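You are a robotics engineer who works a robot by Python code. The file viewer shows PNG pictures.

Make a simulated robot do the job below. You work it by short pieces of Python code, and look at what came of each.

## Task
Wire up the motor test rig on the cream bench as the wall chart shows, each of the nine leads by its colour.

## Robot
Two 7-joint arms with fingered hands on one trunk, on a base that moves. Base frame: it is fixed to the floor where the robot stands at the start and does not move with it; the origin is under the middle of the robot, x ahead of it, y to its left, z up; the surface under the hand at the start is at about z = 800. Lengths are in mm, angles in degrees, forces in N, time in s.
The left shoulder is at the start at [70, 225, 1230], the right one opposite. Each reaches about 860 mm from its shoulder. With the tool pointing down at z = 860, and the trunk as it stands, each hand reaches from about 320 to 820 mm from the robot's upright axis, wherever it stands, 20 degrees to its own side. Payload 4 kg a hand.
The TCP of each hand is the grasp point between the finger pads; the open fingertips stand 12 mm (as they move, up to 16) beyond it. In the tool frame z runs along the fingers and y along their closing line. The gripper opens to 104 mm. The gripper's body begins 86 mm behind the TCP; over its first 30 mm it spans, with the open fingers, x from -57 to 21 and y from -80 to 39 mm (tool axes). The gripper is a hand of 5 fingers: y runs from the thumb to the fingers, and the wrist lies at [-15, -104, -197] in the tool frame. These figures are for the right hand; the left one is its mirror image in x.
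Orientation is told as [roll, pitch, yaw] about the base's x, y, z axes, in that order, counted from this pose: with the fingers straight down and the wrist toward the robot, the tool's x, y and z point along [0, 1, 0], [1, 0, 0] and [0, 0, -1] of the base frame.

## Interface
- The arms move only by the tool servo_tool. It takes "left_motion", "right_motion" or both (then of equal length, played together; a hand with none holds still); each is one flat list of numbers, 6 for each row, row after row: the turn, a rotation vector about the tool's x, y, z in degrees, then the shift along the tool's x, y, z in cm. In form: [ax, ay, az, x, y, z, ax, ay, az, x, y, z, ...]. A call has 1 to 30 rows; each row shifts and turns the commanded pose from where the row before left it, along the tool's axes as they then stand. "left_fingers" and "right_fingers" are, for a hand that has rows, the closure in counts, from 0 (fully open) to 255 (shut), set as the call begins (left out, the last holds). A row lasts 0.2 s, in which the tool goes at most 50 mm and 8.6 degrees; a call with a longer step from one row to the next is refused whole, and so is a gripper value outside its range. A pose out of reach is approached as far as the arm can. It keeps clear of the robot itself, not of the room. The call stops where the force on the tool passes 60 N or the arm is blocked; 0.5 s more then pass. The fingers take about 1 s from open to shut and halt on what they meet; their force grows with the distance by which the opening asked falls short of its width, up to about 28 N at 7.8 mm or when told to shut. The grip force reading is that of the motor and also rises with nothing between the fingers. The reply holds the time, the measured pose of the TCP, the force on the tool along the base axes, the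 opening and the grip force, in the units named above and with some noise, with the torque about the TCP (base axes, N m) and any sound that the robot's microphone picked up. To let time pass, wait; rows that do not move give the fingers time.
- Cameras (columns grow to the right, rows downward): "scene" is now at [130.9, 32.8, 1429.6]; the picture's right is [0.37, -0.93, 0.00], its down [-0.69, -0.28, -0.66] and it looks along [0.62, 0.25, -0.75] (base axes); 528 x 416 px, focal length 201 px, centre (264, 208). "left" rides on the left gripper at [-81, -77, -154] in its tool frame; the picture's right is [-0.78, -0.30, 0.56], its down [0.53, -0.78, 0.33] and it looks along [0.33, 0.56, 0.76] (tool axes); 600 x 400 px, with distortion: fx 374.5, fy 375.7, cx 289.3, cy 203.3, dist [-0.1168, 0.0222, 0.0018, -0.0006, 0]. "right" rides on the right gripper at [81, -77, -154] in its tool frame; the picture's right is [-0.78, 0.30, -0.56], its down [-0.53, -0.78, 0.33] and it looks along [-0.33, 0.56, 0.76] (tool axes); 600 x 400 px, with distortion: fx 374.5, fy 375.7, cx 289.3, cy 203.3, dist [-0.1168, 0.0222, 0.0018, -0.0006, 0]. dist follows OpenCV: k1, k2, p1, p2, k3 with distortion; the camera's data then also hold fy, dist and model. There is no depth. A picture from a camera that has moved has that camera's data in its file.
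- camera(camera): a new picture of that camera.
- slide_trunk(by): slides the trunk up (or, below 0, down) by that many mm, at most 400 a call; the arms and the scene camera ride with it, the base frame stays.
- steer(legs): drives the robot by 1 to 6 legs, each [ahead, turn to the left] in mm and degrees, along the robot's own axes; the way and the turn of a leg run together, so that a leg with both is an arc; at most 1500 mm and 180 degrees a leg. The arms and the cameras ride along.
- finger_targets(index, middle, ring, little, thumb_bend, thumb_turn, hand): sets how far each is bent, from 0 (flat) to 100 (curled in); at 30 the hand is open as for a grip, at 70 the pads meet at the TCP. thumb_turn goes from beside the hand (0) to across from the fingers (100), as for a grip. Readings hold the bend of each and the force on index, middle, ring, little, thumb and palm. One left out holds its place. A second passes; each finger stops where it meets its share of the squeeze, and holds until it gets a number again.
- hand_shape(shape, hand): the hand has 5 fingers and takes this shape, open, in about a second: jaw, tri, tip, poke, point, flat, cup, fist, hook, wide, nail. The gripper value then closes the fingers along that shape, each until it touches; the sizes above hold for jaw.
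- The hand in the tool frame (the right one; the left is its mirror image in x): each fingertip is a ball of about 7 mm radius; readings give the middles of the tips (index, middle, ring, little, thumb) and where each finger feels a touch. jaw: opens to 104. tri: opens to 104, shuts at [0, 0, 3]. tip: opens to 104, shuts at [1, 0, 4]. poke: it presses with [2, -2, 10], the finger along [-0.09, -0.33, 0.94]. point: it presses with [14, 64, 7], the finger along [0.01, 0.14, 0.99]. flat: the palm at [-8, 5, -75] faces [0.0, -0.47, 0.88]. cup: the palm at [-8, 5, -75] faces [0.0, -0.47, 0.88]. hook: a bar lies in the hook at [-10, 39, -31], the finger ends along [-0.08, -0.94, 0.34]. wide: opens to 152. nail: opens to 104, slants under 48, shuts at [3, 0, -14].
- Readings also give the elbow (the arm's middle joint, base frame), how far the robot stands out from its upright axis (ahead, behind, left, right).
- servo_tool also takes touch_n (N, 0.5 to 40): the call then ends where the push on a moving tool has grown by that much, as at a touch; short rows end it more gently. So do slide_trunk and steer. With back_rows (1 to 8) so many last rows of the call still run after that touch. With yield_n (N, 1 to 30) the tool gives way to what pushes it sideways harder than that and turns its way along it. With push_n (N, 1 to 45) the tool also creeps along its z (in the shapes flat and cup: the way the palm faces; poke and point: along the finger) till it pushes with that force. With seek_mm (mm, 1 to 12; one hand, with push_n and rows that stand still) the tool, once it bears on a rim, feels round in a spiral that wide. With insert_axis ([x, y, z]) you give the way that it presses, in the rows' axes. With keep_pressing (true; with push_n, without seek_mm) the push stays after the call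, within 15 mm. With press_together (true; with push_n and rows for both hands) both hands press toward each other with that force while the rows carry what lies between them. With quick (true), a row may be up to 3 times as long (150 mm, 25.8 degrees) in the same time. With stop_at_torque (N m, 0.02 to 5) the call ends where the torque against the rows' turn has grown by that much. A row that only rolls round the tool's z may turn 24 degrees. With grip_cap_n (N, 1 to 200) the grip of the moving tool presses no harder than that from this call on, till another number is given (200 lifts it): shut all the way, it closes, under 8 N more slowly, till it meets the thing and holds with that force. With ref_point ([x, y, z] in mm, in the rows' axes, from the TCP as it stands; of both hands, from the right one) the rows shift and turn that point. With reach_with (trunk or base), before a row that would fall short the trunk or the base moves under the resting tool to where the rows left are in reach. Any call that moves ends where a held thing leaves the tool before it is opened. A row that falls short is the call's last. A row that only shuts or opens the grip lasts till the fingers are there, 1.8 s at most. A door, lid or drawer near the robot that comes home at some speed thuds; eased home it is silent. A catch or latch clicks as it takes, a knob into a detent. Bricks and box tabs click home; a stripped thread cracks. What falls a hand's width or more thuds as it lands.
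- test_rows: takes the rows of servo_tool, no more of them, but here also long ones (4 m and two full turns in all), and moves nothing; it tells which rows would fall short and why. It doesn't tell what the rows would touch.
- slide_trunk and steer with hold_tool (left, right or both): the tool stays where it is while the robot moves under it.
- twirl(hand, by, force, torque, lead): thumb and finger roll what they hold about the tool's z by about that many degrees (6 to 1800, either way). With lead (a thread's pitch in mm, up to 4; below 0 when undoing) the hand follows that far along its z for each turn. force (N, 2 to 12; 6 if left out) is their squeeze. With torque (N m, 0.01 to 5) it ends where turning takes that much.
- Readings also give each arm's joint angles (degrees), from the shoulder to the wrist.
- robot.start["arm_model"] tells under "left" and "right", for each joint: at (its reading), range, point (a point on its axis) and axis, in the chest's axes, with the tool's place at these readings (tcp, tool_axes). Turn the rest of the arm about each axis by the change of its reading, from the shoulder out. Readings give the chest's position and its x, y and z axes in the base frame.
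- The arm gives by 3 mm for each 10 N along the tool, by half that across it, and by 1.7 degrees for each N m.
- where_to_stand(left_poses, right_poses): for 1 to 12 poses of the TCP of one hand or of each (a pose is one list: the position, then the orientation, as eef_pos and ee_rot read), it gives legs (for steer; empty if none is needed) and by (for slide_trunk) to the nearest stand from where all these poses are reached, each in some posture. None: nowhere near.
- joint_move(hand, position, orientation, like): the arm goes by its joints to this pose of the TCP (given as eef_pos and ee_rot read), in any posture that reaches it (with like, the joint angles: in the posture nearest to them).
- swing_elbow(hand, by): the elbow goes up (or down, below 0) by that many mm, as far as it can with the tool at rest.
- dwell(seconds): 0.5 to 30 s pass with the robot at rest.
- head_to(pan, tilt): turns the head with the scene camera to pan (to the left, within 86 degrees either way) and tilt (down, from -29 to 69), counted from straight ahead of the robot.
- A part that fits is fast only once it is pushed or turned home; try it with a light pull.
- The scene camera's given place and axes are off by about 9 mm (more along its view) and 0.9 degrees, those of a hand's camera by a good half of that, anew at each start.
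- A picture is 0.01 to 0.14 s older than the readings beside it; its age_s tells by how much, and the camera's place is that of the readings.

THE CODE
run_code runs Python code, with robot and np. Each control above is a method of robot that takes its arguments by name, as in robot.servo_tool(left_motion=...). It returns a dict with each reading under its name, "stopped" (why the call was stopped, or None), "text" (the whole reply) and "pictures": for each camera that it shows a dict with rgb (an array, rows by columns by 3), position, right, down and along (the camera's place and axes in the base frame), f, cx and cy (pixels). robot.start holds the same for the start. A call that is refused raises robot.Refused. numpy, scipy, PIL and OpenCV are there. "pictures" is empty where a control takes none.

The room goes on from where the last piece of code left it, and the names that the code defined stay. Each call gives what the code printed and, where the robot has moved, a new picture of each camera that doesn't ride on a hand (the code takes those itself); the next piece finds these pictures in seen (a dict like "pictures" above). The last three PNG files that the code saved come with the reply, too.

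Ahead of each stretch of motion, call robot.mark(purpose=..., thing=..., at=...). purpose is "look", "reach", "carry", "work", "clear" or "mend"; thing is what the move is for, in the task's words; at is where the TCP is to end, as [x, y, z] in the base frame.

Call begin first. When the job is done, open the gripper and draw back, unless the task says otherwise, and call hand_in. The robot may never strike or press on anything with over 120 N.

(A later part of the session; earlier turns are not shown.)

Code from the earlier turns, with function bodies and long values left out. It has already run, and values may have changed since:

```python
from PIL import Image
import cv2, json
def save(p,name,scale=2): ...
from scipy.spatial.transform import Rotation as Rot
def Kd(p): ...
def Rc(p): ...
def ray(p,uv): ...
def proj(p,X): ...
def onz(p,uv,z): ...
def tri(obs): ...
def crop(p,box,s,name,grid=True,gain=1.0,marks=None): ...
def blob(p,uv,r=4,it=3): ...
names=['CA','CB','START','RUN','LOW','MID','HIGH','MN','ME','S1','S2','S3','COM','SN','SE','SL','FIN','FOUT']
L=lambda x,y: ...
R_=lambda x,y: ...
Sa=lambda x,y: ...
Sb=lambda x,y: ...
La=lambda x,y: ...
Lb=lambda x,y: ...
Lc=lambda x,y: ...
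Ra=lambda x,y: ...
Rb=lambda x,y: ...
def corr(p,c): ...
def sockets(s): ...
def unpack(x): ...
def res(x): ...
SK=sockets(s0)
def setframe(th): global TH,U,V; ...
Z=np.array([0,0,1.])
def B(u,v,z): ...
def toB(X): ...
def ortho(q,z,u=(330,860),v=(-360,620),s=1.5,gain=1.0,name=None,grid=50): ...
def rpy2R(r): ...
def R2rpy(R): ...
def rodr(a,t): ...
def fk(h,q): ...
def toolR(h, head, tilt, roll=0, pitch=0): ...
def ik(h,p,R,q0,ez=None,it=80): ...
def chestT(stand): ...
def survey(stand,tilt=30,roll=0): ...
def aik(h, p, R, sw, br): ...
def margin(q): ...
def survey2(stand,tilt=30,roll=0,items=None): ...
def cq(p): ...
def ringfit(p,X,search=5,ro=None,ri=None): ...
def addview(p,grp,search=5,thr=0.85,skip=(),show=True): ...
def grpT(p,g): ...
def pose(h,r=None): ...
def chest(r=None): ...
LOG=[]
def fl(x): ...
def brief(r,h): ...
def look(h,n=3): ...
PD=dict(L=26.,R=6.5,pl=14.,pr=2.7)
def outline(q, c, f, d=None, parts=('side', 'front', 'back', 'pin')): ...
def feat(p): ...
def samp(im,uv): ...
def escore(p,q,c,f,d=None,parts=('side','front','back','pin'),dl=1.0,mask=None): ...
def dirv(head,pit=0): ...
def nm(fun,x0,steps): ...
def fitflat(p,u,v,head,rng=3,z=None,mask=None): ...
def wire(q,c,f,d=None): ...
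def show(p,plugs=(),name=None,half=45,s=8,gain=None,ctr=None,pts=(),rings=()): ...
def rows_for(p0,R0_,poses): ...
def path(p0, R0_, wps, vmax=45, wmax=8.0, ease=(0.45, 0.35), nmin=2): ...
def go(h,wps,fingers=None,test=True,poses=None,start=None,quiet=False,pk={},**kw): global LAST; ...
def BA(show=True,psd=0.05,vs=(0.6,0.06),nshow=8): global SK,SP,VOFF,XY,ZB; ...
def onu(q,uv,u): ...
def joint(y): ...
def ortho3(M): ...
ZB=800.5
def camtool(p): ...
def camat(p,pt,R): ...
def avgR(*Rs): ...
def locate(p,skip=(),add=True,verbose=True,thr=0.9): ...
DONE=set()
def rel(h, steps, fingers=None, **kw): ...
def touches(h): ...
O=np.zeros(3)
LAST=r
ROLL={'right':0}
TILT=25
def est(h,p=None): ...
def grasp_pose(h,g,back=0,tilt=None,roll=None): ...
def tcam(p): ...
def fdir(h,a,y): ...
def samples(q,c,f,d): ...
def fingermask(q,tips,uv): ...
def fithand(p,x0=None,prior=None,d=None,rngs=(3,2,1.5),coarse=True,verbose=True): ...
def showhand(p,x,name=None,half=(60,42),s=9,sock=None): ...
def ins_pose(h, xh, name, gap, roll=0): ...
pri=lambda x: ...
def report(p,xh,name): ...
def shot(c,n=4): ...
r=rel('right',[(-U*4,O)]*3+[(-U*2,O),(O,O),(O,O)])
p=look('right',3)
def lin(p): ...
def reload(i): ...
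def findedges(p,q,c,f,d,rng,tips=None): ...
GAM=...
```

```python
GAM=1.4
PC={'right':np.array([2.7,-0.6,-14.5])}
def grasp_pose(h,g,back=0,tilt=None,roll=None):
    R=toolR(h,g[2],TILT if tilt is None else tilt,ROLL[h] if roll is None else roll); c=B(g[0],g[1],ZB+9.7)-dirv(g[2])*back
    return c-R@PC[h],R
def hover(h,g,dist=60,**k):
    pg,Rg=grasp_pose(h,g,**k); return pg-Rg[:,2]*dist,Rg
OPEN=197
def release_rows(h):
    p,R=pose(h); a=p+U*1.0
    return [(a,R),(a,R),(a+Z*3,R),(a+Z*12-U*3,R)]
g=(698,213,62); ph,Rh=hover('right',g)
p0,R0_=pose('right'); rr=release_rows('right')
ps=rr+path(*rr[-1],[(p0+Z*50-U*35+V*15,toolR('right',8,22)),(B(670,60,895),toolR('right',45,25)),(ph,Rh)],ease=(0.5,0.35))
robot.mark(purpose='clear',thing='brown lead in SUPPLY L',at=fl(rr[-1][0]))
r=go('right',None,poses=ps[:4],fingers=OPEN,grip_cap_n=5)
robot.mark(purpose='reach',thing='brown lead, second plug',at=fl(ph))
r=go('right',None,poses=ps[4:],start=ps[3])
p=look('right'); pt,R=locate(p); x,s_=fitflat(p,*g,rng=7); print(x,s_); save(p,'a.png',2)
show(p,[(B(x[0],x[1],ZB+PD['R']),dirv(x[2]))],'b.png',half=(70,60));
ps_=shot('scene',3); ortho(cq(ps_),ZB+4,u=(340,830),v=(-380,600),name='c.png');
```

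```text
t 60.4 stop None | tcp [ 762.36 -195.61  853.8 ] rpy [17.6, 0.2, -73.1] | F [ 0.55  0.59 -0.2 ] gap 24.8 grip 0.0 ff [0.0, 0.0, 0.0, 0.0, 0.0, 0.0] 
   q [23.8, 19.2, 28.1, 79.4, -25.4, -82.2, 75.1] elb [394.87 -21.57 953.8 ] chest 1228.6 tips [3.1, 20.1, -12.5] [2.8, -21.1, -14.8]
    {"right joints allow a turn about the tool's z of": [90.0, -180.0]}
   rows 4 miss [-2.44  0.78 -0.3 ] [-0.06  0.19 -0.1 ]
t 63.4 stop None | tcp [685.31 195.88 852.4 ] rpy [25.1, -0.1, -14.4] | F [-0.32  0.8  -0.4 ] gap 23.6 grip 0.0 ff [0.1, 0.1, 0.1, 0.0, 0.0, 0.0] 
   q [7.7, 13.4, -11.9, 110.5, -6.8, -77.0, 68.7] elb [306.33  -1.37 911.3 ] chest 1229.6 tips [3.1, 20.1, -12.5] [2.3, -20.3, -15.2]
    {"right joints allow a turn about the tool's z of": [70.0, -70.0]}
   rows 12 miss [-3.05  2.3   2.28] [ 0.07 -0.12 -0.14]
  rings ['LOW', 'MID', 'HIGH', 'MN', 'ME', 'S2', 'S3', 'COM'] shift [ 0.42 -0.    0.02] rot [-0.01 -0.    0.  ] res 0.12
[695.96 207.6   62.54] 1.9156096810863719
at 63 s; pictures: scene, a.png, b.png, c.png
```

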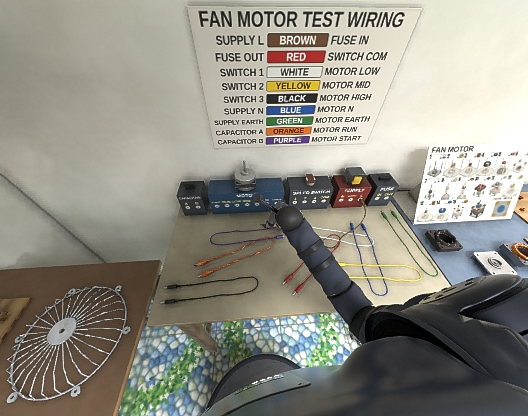

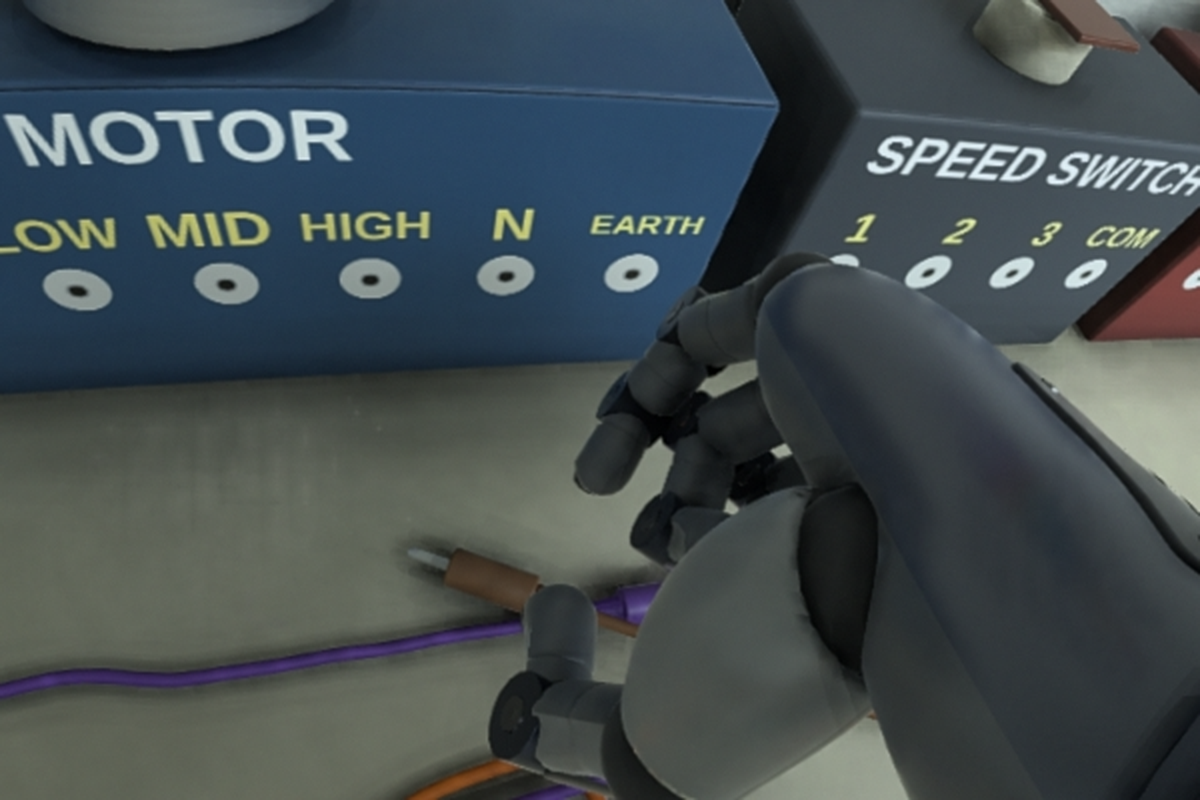

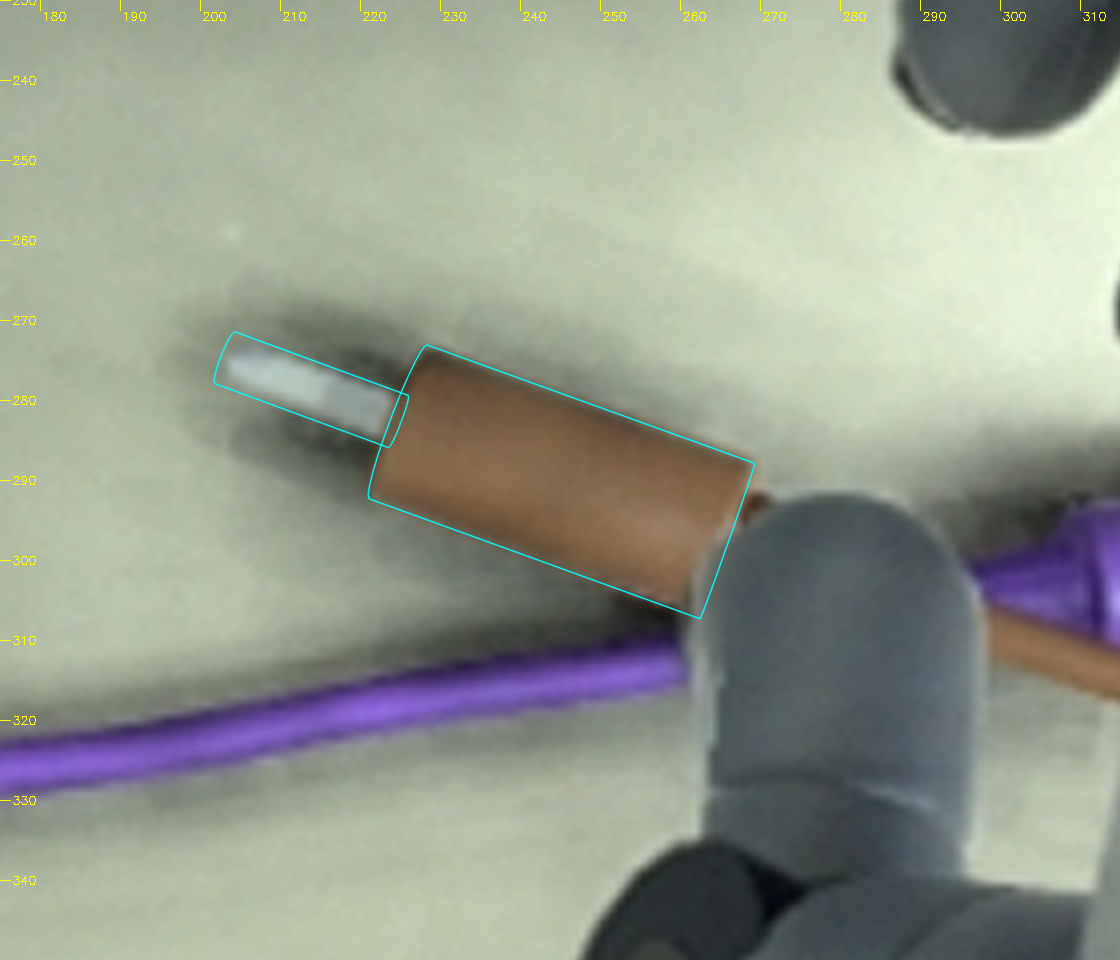

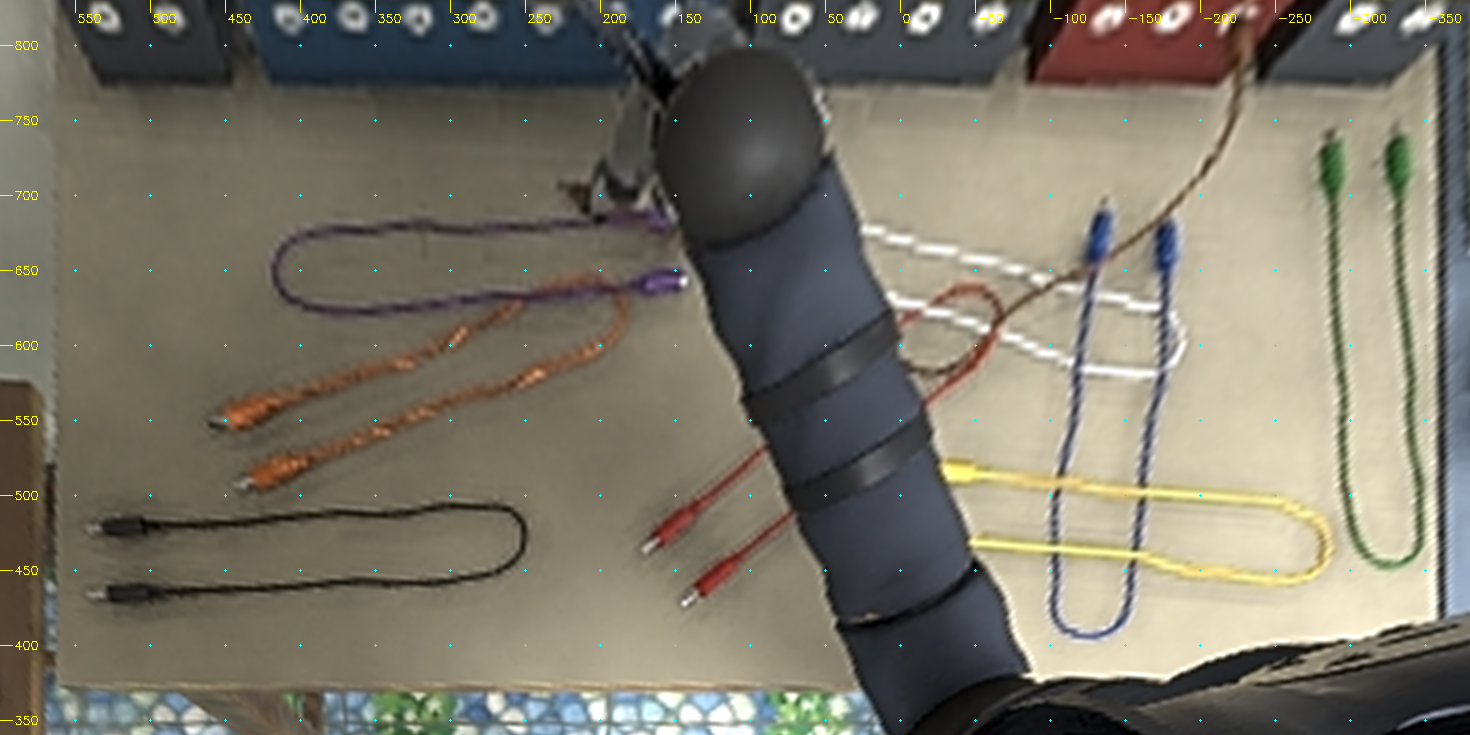

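```python
P11=p; g=tuple(x)
def omap(p,g,name,r=45,s=10,z=None,marks=(),gain=1.8):
    u=(g[0]-r,g[0]+r);v=(g[1]-r*1.3,g[1]+r*1.3)
    out=ortho(cq(p),ZB+4 if z is None else z,u=u,v=v,s=s,gain=gain,grid=10)
    for m,rad in marks: cv2.circle(out,(int((v[1]-m[1])*s),int((u[1]-m[0])*s)),int(rad*s),(0,255,255),1,cv2.LINE_AA)
    if name: Image.fromarray(out).save(name)
    return out
def tipsat(h,pg,Rg,half=20):
    c=pg+Rg@PC[h]; return [(toB(c+Rg[:,1]*half)[:2],7),(toB(c-Rg[:,1]*half)[:2],8)]
omap(p,g,'a.png',z=ZB+2.3,marks=tipsat('right',*grasp_pose('right',g)));
```

```text
at 63 s; pictures: a.png
```

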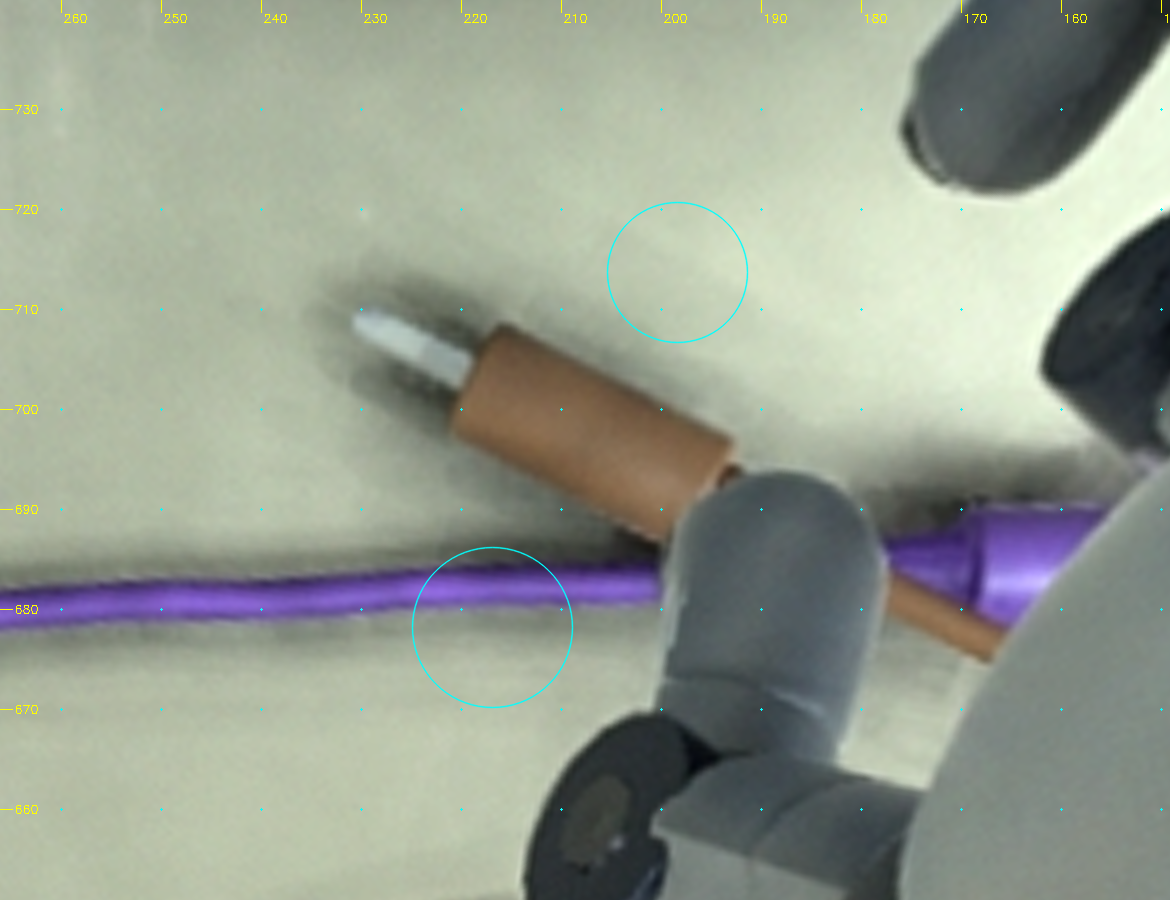

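```python
g2=(704.5,202.6,52); pg,Rg=grasp_pose('right',g2,tilt=23)
off=U*0.9+V*11.8
robot.mark(purpose='reach',thing='brown lead, second plug',at=fl(pg))
ps=path(*p['est'],[(pg+off+Z*20,Rg),(pg+off+Z*3,Rg)],vmax=14,wmax=4)+[(pg+off+Z*0.8,Rg),(pg+off*0.67+Z*0.6,Rg),(pg+off*0.33+Z*0.6,Rg),(pg+Z*0.6,Rg)]
r=go('right',None,poses=ps,start=p['est']); touches('right')
p=look('right'); pt,R=locate(p); print('miss',toB(pt-pg)); xh=fithand(p,[1,-6,-10.3,23,0],prior=lambda x:[((pt+R@x[:3])[2]-ZB-6)/0.3,(x[3]-23)/2]); showhand(p,xh,'b.png',half=(75,65),s=8);
```

```text
t 66.0 stop None | tcp [706.83 203.9  796.1 ] rpy [22.8, 0.2, -24.2] | F [0.12 0.49 0.6 ] gap 23.6 grip 0.0 ff [0.0, 0.2, 0.0, 0.4, 0.1, 0.0] 
   q [12.1, 13.5, -19.7, 96.9, -14.9, -75.3, 84.8] elb [329.01   8.01 917.3 ] chest 1229.8 tips [3.1, 20.1, -12.5] [2.8, -19.6, -14.9]
    {"right joints allow a turn about the tool's z of": [160.0, -90.0], 'right_touch': [None, None, None, [-48.2, 15.5, -37.7], None]}
   rows 11 miss [-0.1  -0.83 -0.12] [-0.1   0.26  0.07]
   touch 3 [-48.2, 15.5, -37.7] z 812.1
  rings ['MID', 'HIGH', 'MN', 'ME', 'S1', 'S2', 'S3', 'COM'] shift [ 0.2  -1.02 -0.5 ] rot [0.02 0.02 0.02] res 0.12
miss [ 0.17 -2.02  0.02]
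  in hand [ -3.45  -9.41 -12.94  22.17   8.7   -0.03   0.15] sd [0.19 0.15 0.25 1.61 0.79] n [21, 10, 8, 11] tip [20.71 -5.42 -3.09]
at 66 s; pictures: scene, b.png
```

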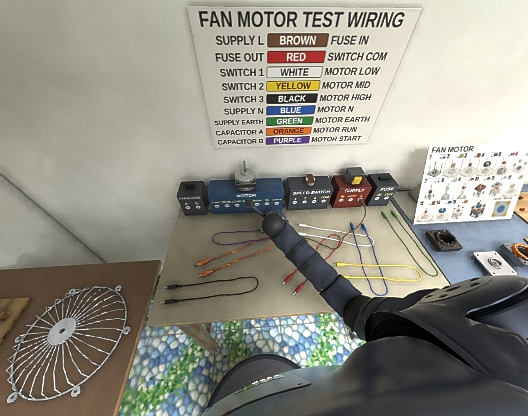

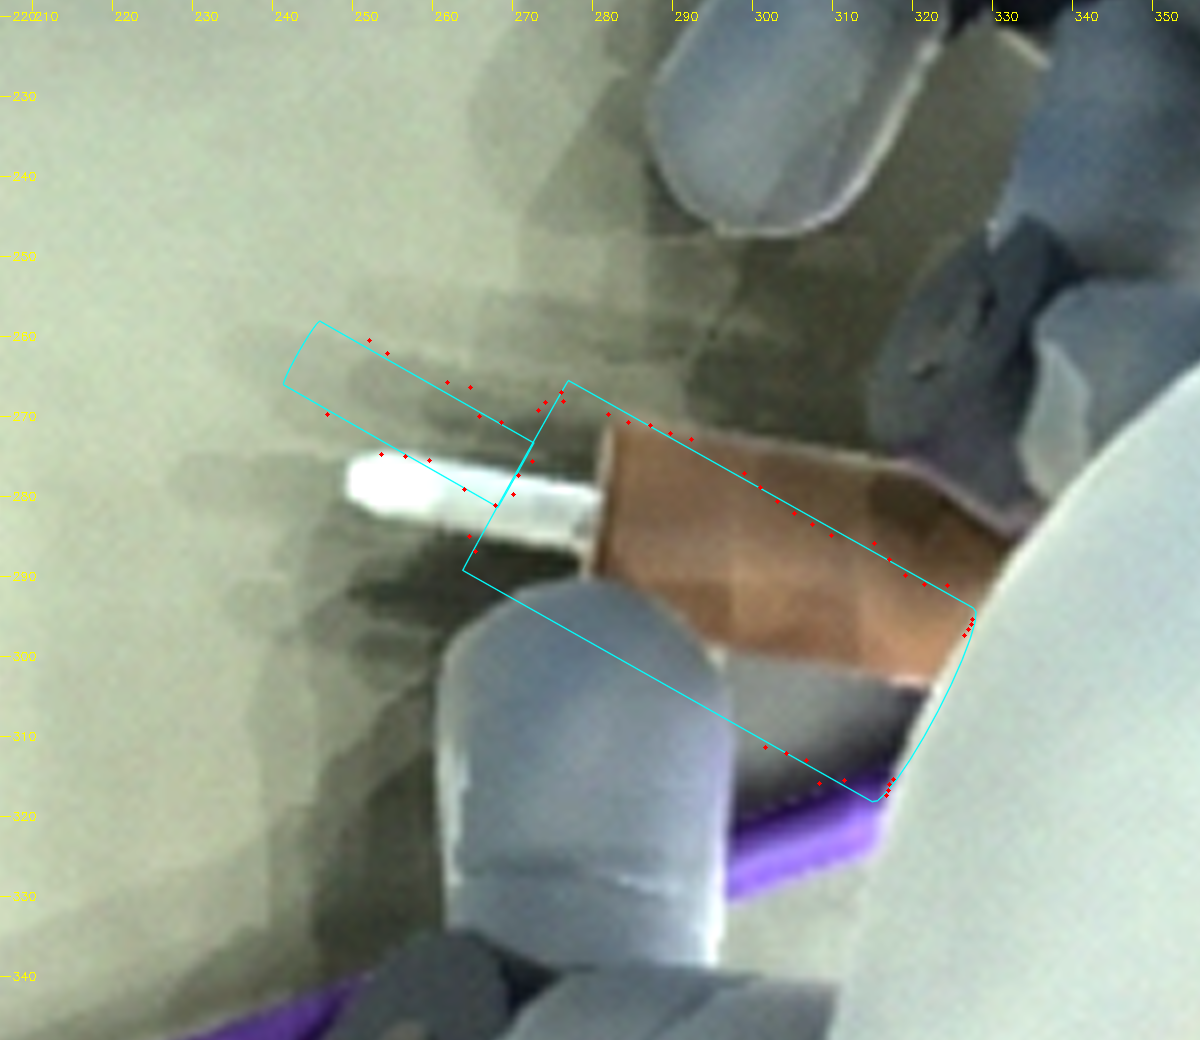

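```python
P12=p; q=cq(p)
a=onz(q,(249.5,278.3),ZB+6); b=onz(q,(280.5,283),ZB+6); c1=onz(q,(283,271),ZB+6); c2=onz(q,(318,276.3),ZB+6)
print(toB(a),toB(b),np.degrees(np.arctan2(*toB(c1-c2)[1::-1])),np.degrees(np.arctan2(*toB(a-b)[1::-1])))
print('purple',toB(onz(q,[(298,326.5),(315,320),(245,345),(150,378)],ZB+2)))
omap(p,(697,203),'a.png',z=ZB+6,marks=tipsat('right',pt,R)); save(p,'b.png',2)
```

```text
[706.05 219.85 806.33] [700.29 207.31 806.33] 65.39090469597846 65.31383862404407
purple [[680.78 205.29 802.33]
 [681.09 196.93 802.33]
 [680.37 229.38 802.33]
 [679.24 267.79 802.33]]
at 66 s; pictures: a.png, b.png
```

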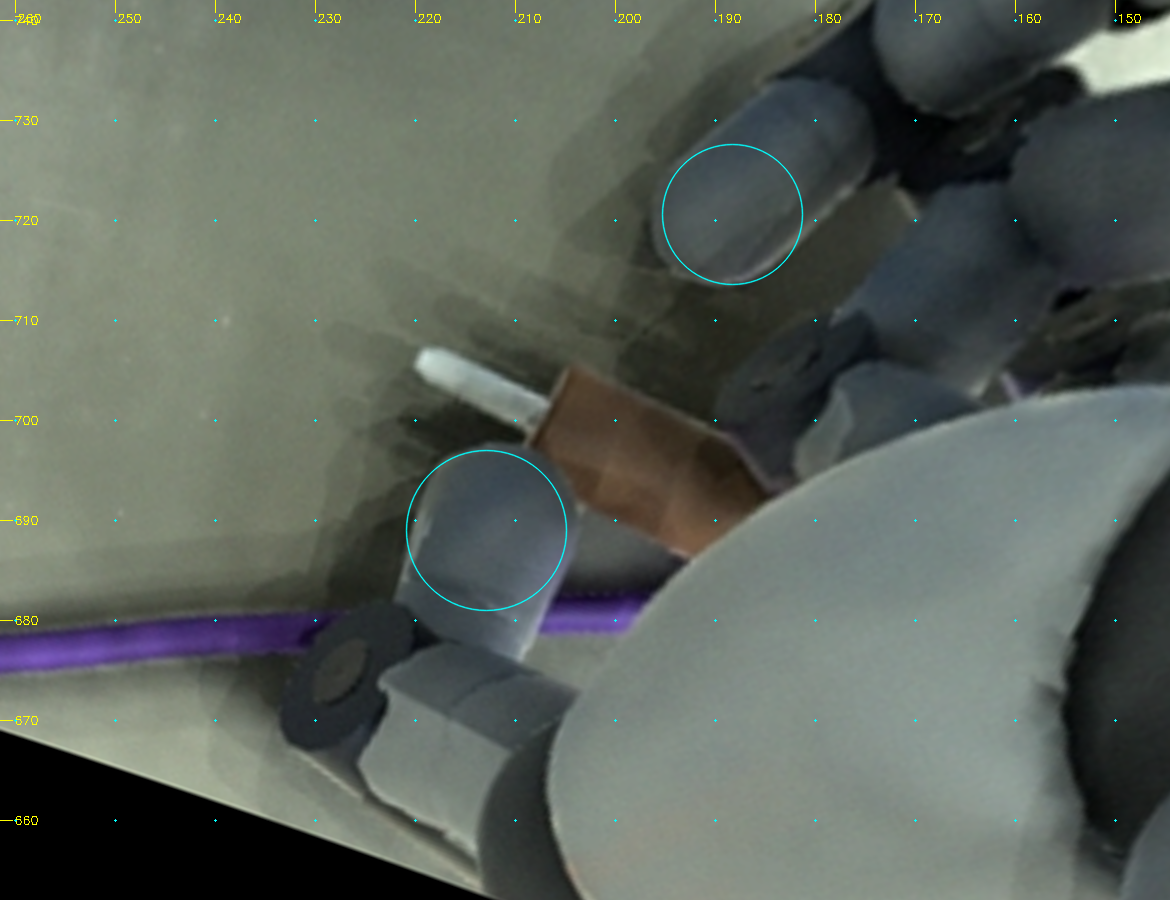

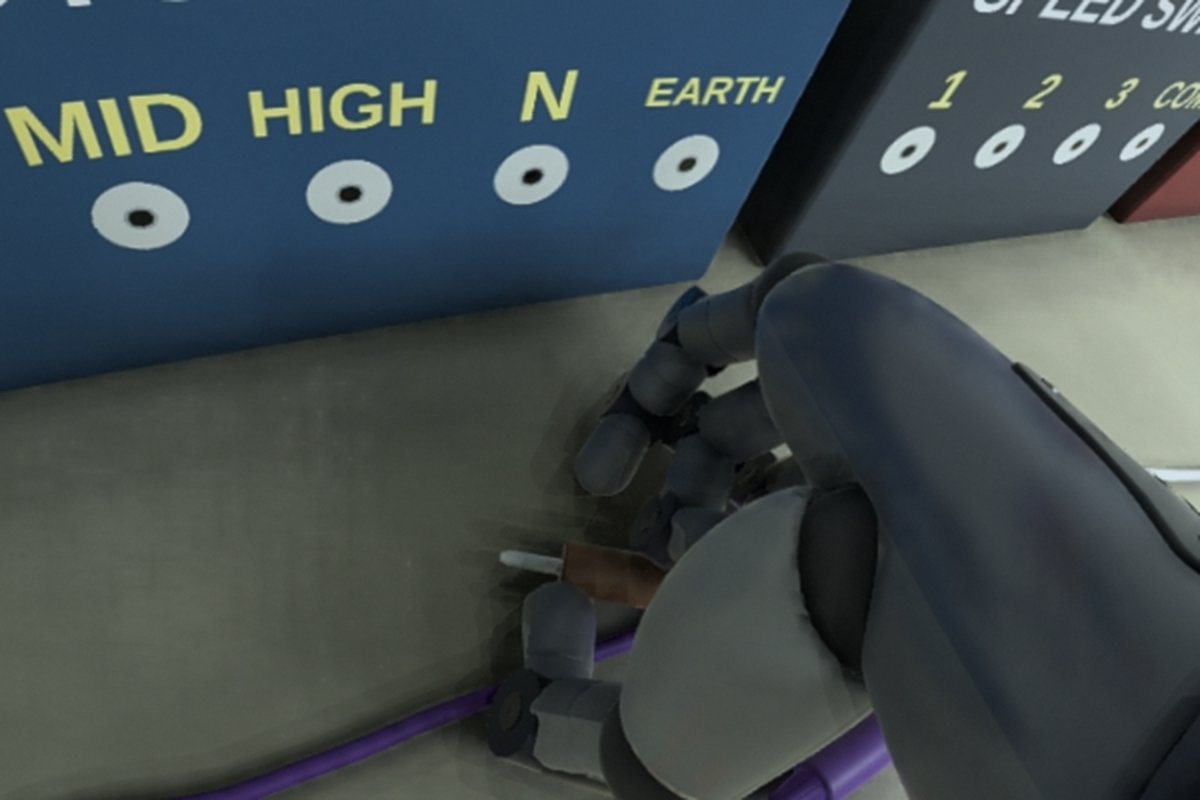

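```python
def pose_by_thumb(h,t,head,tilt,dz):
    R=toolR(h,head,tilt); c=B(t[0],t[1],ZB+9.7+dz)+R[:,1]*20; return c-R@PC[h],R
robot.mark(purpose='mend',thing='brown lead, second plug',at=fl(pose_by_thumb('right',(690.5,197),52,21,0)[0]))
W=[((687.5,213),52,22,4.5),((683,208),52,21,4.5),((681.5,202),52,21,4),((685.5,199.5),52,21,4),((690.5,197),52,21,3.5),((690,197.3),52,21,1.0)]
ps=[pose_by_thumb('right',*w) for w in W]
r=go('right',None,poses=ps,start=p['est']); touches('right')
p=look('right'); pt,R=locate(p); print('miss',toB(pt-ps[-1][0])); omap(p,(700,192),'a.png',z=ZB+6,marks=tipsat('right',pt,R));
```

```text
t 67.6 stop None | tcp [709.82 187.94 796.4 ] rpy [21.1, 0.2, -24.4] | F [-0.24 -0.15  0.4 ] gap 23.5 grip 0.1 ff [0.1, 0.0, 0.0, 0.1, 0.1, 0.1] 
   q [12.1, 14.7, -18.6, 97.4, -13.5, -76.4, 82.9] elb [332.85   2.65 919.3 ] chest 1229.8 tips [3.1, 20.1, -12.5] [1.5, -19.2, -14.4]
    {"right joints allow a turn about the tool's z of": [160.0, -80.0]}
   rows 6 miss [ 1.94  1.21 -0.12] [ 0.17  0.14 -0.14]
  rings ['HIGH', 'MN', 'ME', 'S1', 'S2', 'S3', 'COM'] shift [ 0.12 -0.29  0.24] rot [-0.01 -0.01  0.04] res 0.11
miss [1.59 0.3  0.19]
at 68 s; pictures: scene, a.png
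```

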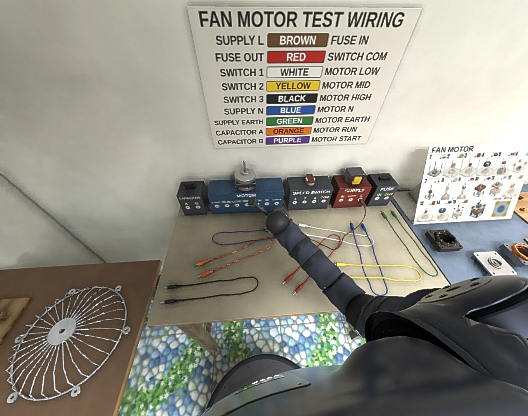

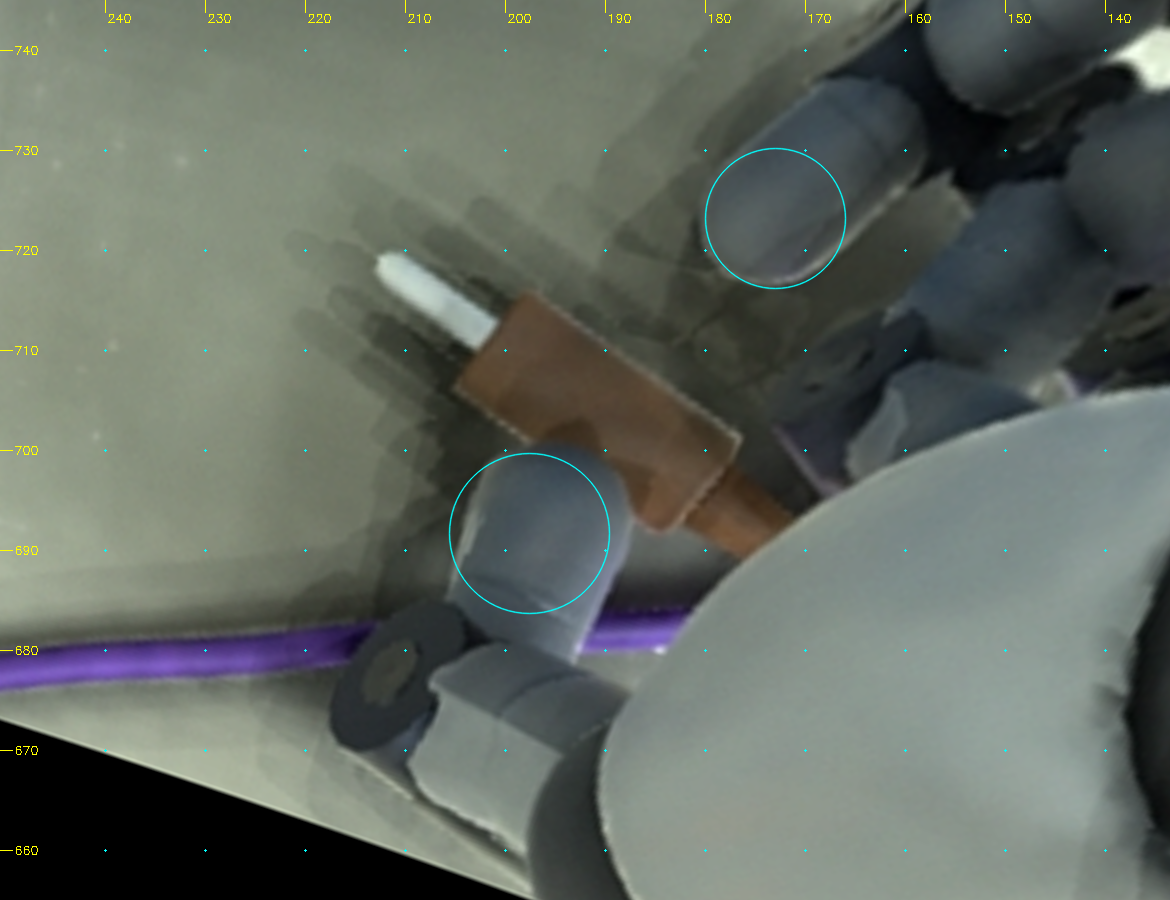

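```python
def pinch(h,cap=5,land=3):
    R=pose(h)[1]; dn=fl(R.T@-Z)
    if land: r=rel(h,[(O,O)]*land,push_n=3,insert_axis=dn); touches(h)
    r=rel(h,[(O,O)],fingers=255,grip_cap_n=cap,push_n=3,insert_axis=dn); touches(h)
    return r
robot.mark(purpose='reach',thing='brown lead, second plug',at=fl(pose('right')[0]))
pinch('right')
p=look('right'); pt,R=locate(p); xh=fithand(p,[2,-3,-11,21,0]); print('axis height',(pt+R@xh[:3])[2]-ZB); showhand(p,xh,'b.png',half=(75,65),s=8);
```

```text
t 68.4 stop None | tcp [709.47 186.48 794.  ] rpy [21.1, 0.1, -24.4] | F [ 0.15 -0.24  1.6 ] gap 23.5 grip 0.0 ff [0.3, 0.0, 0.0, 0.0, 0.0, 0.1] 
   q [12.0, 14.7, -18.6, 96.9, -13.7, -75.9, 83.0] elb [328.87   1.97 920.1 ] chest 1229.8 tips [3.1, 20.1, -12.5] [1.2, -20.2, -15.0]
    {"right joints allow a turn about the tool's z of": [150.0, -80.0], 'left_mean force': [-0.17, -0.31, 0.01], 'right_mean force': [-0.27, 0.13, 0.87], 'right_touch': [[-0.9, 14.9, -6.9], None, None, None, None]}
   rows 3 miss [-0.36 -1.46 -2.4 ] [-0.04 -0.09  0.  ]
   touch 0 [-0.9, 14.9, -6.9] z 800.1
t 69.6 stop None | tcp [708.68 187.49 794.2 ] rpy [21.1, 0.1, -24.4] | F [0.17 0.68 1.5 ] gap 6.9 grip 5.0 ff [3.2, 0.0, 0.0, 0.1, 2.8, 0.0] 
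   q [12.0, 14.6, -18.7, 96.9, -13.7, -76.0, 83.0] elb [328.87   1.97 920.1 ] chest 1229.8 tips [3.4, 9.1, -13.2] [3.1, -14.6, -14.8]
    {"right joints allow a turn about the tool's z of": [150.0, -80.0], 'right_touch': [[3.3, 5.0, -12.3], None, None, None, [2.5, -7.9, -12.8]]}
   rows 1 miss [-0.78  1.01  0.2 ] [0. 0. 0.]
   touch 0 [3.3, 5.0, -12.3] z 806.9
   touch 4 [2.5, -7.9, -12.8] z 807.1
  rings ['HIGH', 'MN', 'ME', 'S1', 'S2', 'S3', 'COM'] shift [ 0.23 -0.32  0.42] rot [-0.02 -0.01  0.07] res 0.12
  in hand [  5.41  -3.98 -12.7   24.66   1.42   0.06  -0.33] sd [0.63 0.53 1.03 3.05 1.44] n [25, 15, 8, 16] tip [29.4  -3.33 -1.69]
axis height 7.193773453791891
at 70 s; pictures: scene, b.png
```

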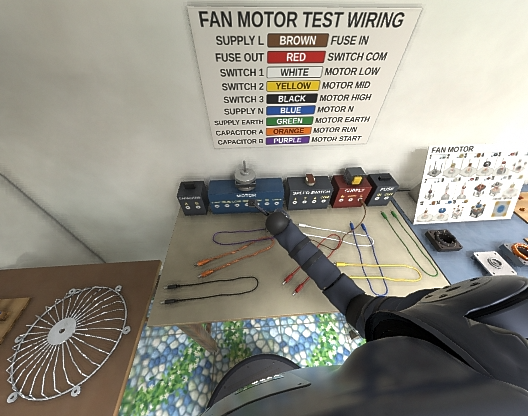

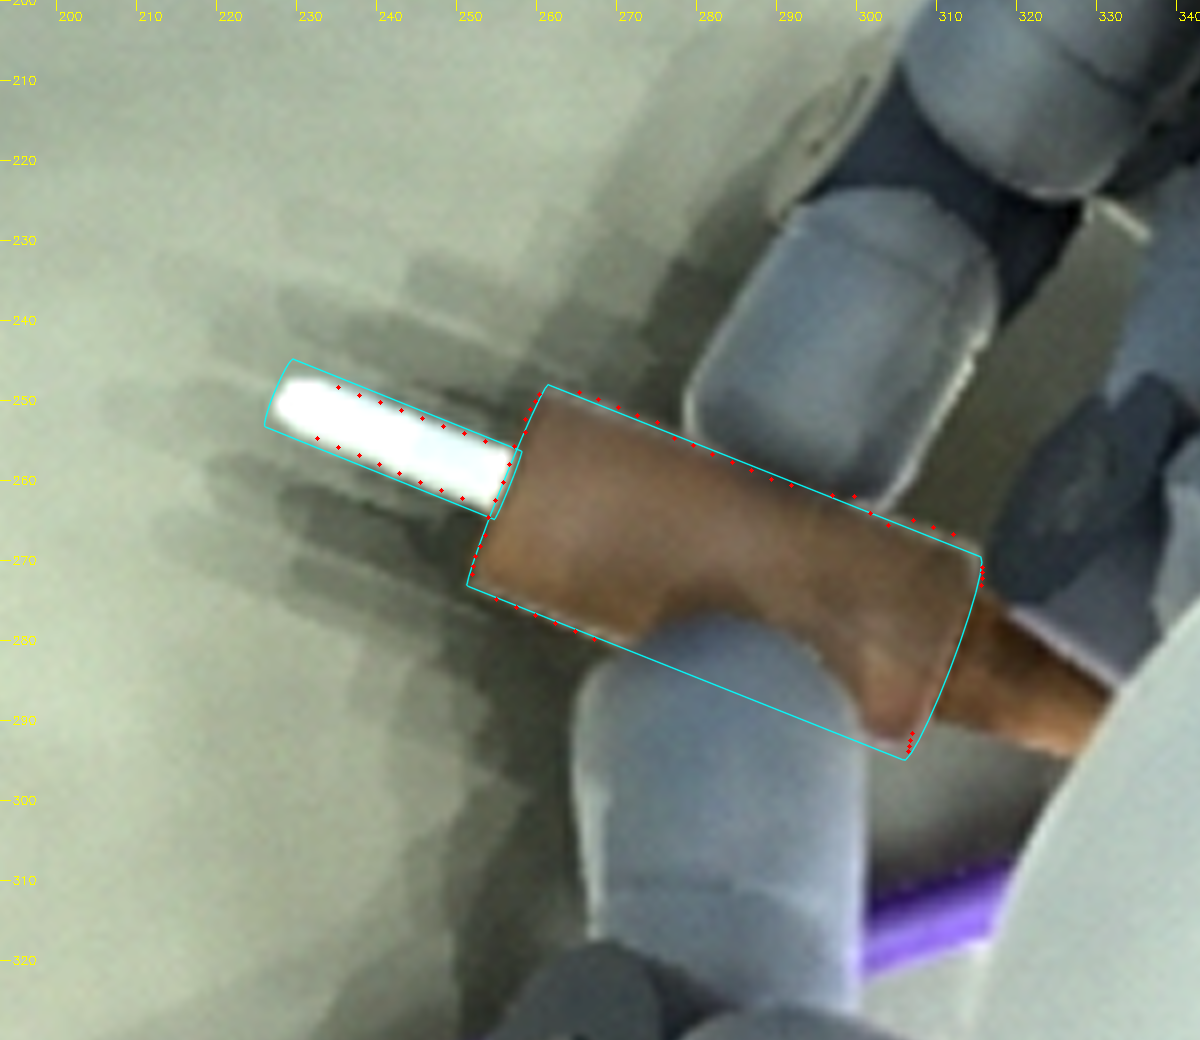

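```python
def lift_rows(h,n=3,start=None):
    p,R=start or pose(h); return [(p+Z*d,R) for d in (6,14,23,34)[:n]]
XH=np.array([4.5,-3,-10.5,21,0]); pI,RI_=ins_pose('right',XH,'FIN',30)
lr=lift_rows('right',3,p['est'])
ps=lr+path(*lr[-1],[(B(665,130,875),toolR('right',35,21)),(B(600,-60,895),toolR('right',0,21)),(B(605,-235,880),toolR('right',0,21)),(pI-U*45+Z*12,RI_),(pI,RI_)],vmax=42,ease=(0.35,0.3))
robot.mark(purpose='carry',thing='brown lead to FUSE IN',at=fl(pI))
r=go('right',None,poses=ps,start=p['est'],grip_cap_n=6); touches('right')
def handlook(h,x0,name,tilt0=21,ycen=-3.2):
    global HP,HX
    p=look(h,4); pt,R=locate(p); xh=fithand(p,x0,prior=lambda x:[(x[1]-ycen)/1.0,(x[3]-tilt0)/5]); report(p,xh,name); HP,HX=p,xh
    a=showhand(p,xh,None,half=(60,42),s=6); b=cv2.resize(np.clip(p['rgb']*1.4,0,255).astype(np.uint8),(756,504),interpolation=cv2.INTER_CUBIC)
    Image.fromarray(np.hstack([a,b])).save('a.png'); return p,xh
p,xh=handlook('right',XH,'FIN')
```

```text
t 74.6 stop None | tcp [ 718.77 -268.64  835.9 ] rpy [21.1, 0.0, -76.2] | F [ 0.29 -0.07 -0.2 ] gap 5.1 grip 3.0 ff [4.6, 0.0, 0.1, 0.1, 4.5, 0.0] 
   q [9.8, 29.4, 28.5, 82.0, -11.6, -78.2, 83.7] elb [336.94 -92.65 952.9 ] chest 1229.5 tips [3.4, 9.1, -13.2] [2.3, -14.4, -15.0]
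    {"right joints allow a turn about the tool's z of": [100.0, -180.0], 'right_touch': [[4.0, 3.6, -12.6], None, None, None, [2.3, -8.6, -13.2]]}
   rows 20 miss [ 0.26 -0.56 -1.5 ] [ 0.02 -0.1   0.06]
   touch 0 [4.0, 3.6, -12.6] z 849.1
   touch 4 [2.3, -8.6, -13.2] z 849.0
  rings ['FIN', 'FOUT'] shift [ 0.57 -0.42  0.3 ] rot [ 0. -0. -0.] res 0.06
  in hand [  5.04  -3.16 -10.62  23.62  -0.54  -0.11  -0.19] sd [0.49 0.41 0.8  2.33 1.13] n [27, 15, 8, 15] tip [29.23 -3.41 -0.04]
  tip-socket (u,v,z) [-29.13  -0.32  -2.24] yaw 0.6 pitch -2.5
at 75 s; pictures: scene, a.png
```

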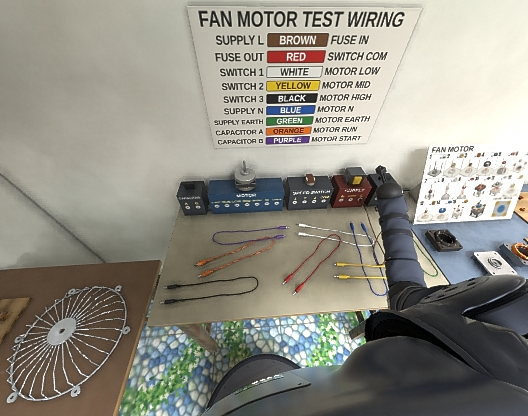

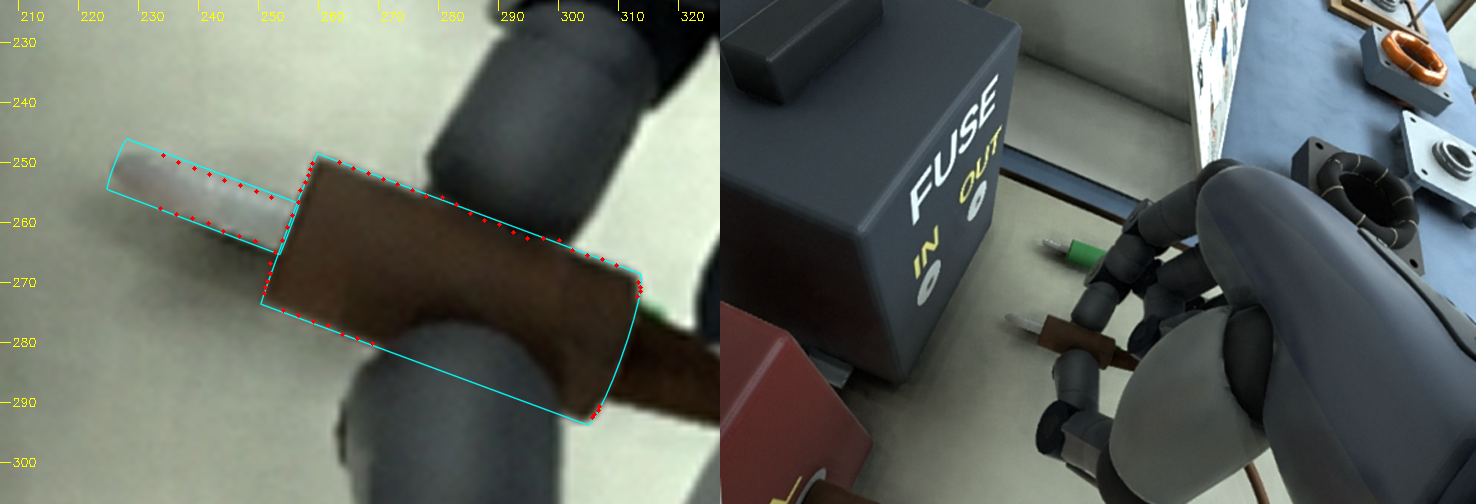

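```python
def refit(tilt0,ts=2.0,ycen=-3.2,ys=1.0,hgt=None):
    global HX
    h=HP['cam']; s=1 if h=='right' else -1
    def pr(x):
        r=[(x[1]-ycen)/ys,(x[3]-tilt0)/ts]
        if hgt is not None: r.append((s*x[0]*np.sin(np.radians(tilt0))-x[2]*np.cos(np.radians(tilt0))-hgt)/0.8)
        return r
    HX=fithand(HP,HX,prior=pr,coarse=False,rngs=(1.5,)); return HX
def enter(h,name,roll=0,depth=11,touch=4,bias=(0,0)):
    st=HP['est']; d=report(HP,HX,name); p1,R1=ins_pose(h,HX,name,0,roll); p1=p1+V*bias[0]+Z*bias[1]
    gap=-d[0]; gs=[]; g_=gap
    while g_>-depth:
        g_-=np.clip((g_-1)*0.45,1.6,5.0); gs.append(g_)
    lat0=st[0]-(p1-U*gap); sl=Slerp([0,1],Rot.from_matrix(np.array([st[1],R1]))); ps=[]
    for g_ in gs:
        w=np.clip((gap-g_)/max(gap-9,1),0,1); ps.append((p1-U*g_+lat0*(1-w),sl(w).as_matrix()))
    r=go(h,None,poses=ps,start=st,touch_n=touch); touches(h)
    pt,R=pose(h); dd=toB(pt-p1); print('  tool beyond face contact',dd); return dd
from scipy.spatial.transform import Slerp
def peek(h,name,fn='b.png'):
    p=look(h,3); pt,R=locate(p,skip=names); xh=fithand(p,HX,prior=lambda x:[(x[1]-HX[1])/1.0,(x[3]-HX[3])/2]); report(p,xh,name)
    show(p,[(SK[name]-U*PD['L']/2,U)],fn,ctr=(270 if h=='right' else 310,268),half=(70,50),rings=[SK[name]],s=7,gain=2.2); return p
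refit(21,hgt=11.8)
robot.mark(purpose='work',thing='brown lead into FUSE IN',at=fl(ins_pose('right',HX,'FIN',-13.6)[0]))
enter('right','FIN'); peek('right','FIN');
```

```text
in hand [  5.22  -3.24 -10.78  22.29  -1.21  -0.1   -0.19] sd [0.3  0.27 0.52 1.4  0.74] n [25, 15, 8, 15] tip [29.65 -3.79 -0.77]
  tip-socket (u,v,z) [-29.     0.07  -1.41] yaw 1.3 pitch -1.2
t 78.1 stop stopped in row 15 (right hand): the force on the tool changed by as much as was asked; the commanded pose now lies on the row's line, as far along as the tool got | tcp [ 753.54 -267.47  837.3 ] rpy [22.1, 0.0, -77.3] | F [-0.14 -0.58  0.  ] gap 5.1 grip 6.0 ff [5.7, 0.1, 0.0, 0.0, 5.7, 0.1] 
   q [17.0, 30.1, 25.4, 73.6, -14.5, -75.5, 85.9] elb [369.09 -85.79 964.5 ] chest 1229.5 tips [3.5, 9.4, -12.2] [3.1, -13.8, -14.4]
    {"right joints allow a turn about the tool's z of": [80.0, -90.0], 'stopped in row 15 (right hand)': "the force on the tool changed by as much as was asked; the commanded pose now lies on the row's line, as far along as the tool got", 'right_touch': [[3.7, 4.2, -13.3], None, None, None, [1.5, -8.4, -12.3]]}
   rows 16 miss [-7.18  0.84  0.44] [-0.04  0.19  0.17]
   touch 0 [3.7, 4.2, -13.3] z 851.0
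   touch 4 [1.5, -8.4, -12.3] z 849.3
  tool beyond face contact [5.4  0.84 0.44]
  in hand [  4.45  -2.91 -10.19  21.66  -1.    -0.07  -0.28] sd [0.45 0.4  0.78 1.57 0.83] n [21, 15, 8, 12] tip [28.99 -3.37 -0.45]
  tip-socket (u,v,z) [ 4.82  0.12 -0.1 ] yaw -0.0 pitch 0.4
at 78 s; pictures: scene, b.png
```

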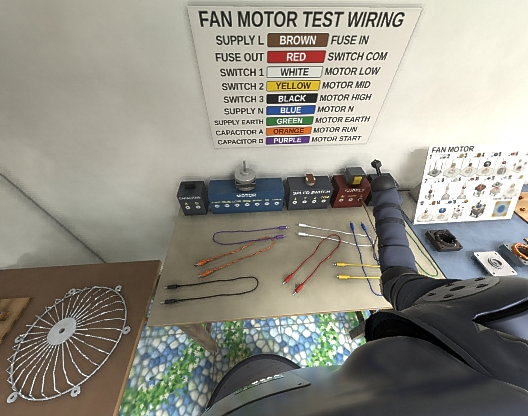

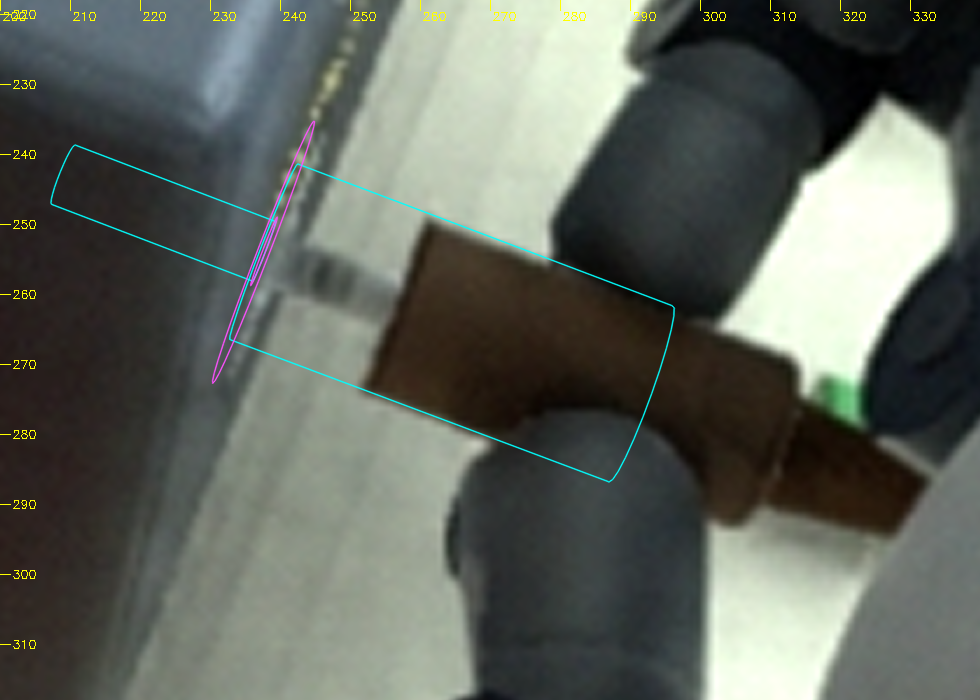

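```python
def home(h,travel=23,touch=25,cap=24):
    n=int(round((travel-2)/2.1))
    r=rel(h,[(U*0.6,O),(U*1.4,O)]+[(U*2.1,O)]*n,touch_n=touch,grip_cap_n=cap,fingers=255); touches(h); return r
def pull(h,want=4.0,k=0.5):
    F=-np.array(LAST[h+'_ft_force'])@U; d=(F+want)*k; n=max(1,int(np.ceil(d/4.5)))
    r=rel(h,[(-U*d/n,O)]*n+[(O,O)]*2); return r
r=home('right'); 
if 'snap' in str(r.get('heard')): pull('right')
peek('right','FIN');
```

```text
t 80.9 stop None | tcp [ 767.83 -268.8   837.3 ] rpy [22.0, -0.1, -77.7] | F [-20.59   4.21   1.7 ] gap 4.5 grip 24.2 ff [21.9, 0.0, 0.0, 0.0, 27.2, 0.1] 
   q [20.8, 30.7, 23.8, 68.4, -15.7, -73.9, 86.5] elb [387.05 -84.31 971.6 ] chest 1230.6 tips [3.9, 8.1, -14.6] [-1.5, -12.0, -16.2]
    {"right joints allow a turn about the tool's z of": [60.0, -80.0], 'heard': 'snap', 'right_touch': [[2.7, 4.2, -13.9], None, None, None, [-0.9, -7.0, -14.0]]}
   rows 12 miss [-8.71 -1.33  0.  ] [-0.12  0.08 -0.4 ]
   touch 0 [2.7, 4.2, -13.9] z 851.2
   touch 4 [-0.9, -7.0, -14.0] z 849.9
t 82.4 stop None | tcp [ 762.3  -268.27  836.9 ] rpy [22.2, -0.1, -77.5] | F [0.84 1.75 2.  ] gap 4.1 grip 19.5 ff [13.8, 0.1, 0.0, 0.0, 16.0, 0.0] 
   q [19.1, 30.4, 24.8, 70.7, -15.1, -74.5, 85.9] elb [383.93 -82.31 970.7 ] chest 1229.0 tips [5.5, 8.3, -13.0] [1.1, -13.3, -14.6]
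    {"right joints allow a turn about the tool's z of": [70.0, -80.0], 'left_mean force': [0.31, 0.07, -0.1], 'right_mean force': [0.51, 0.85, 1.58], 'right_touch': [[5.0, 3.2, -12.4], None, None, None, [1.1, -8.0, -13.1]]}
   rows 5 miss [ 6.76  0.53 -0.4 ] [ 0.04 -0.2   0.2 ]
  in hand [ 1.36 -2.06 -8.83 20.88 -2.56  0.01  0.  ] sd [0.63 0.54 1.04 1.66 0.95] n [23, 7, 8, 0] tip [26.01 -3.24  0.57]
  tip-socket (u,v,z) [12.47 -0.75 -2.69] yaw 1.4 pitch 1.3
at 82 s; pictures: scene, b.png
```

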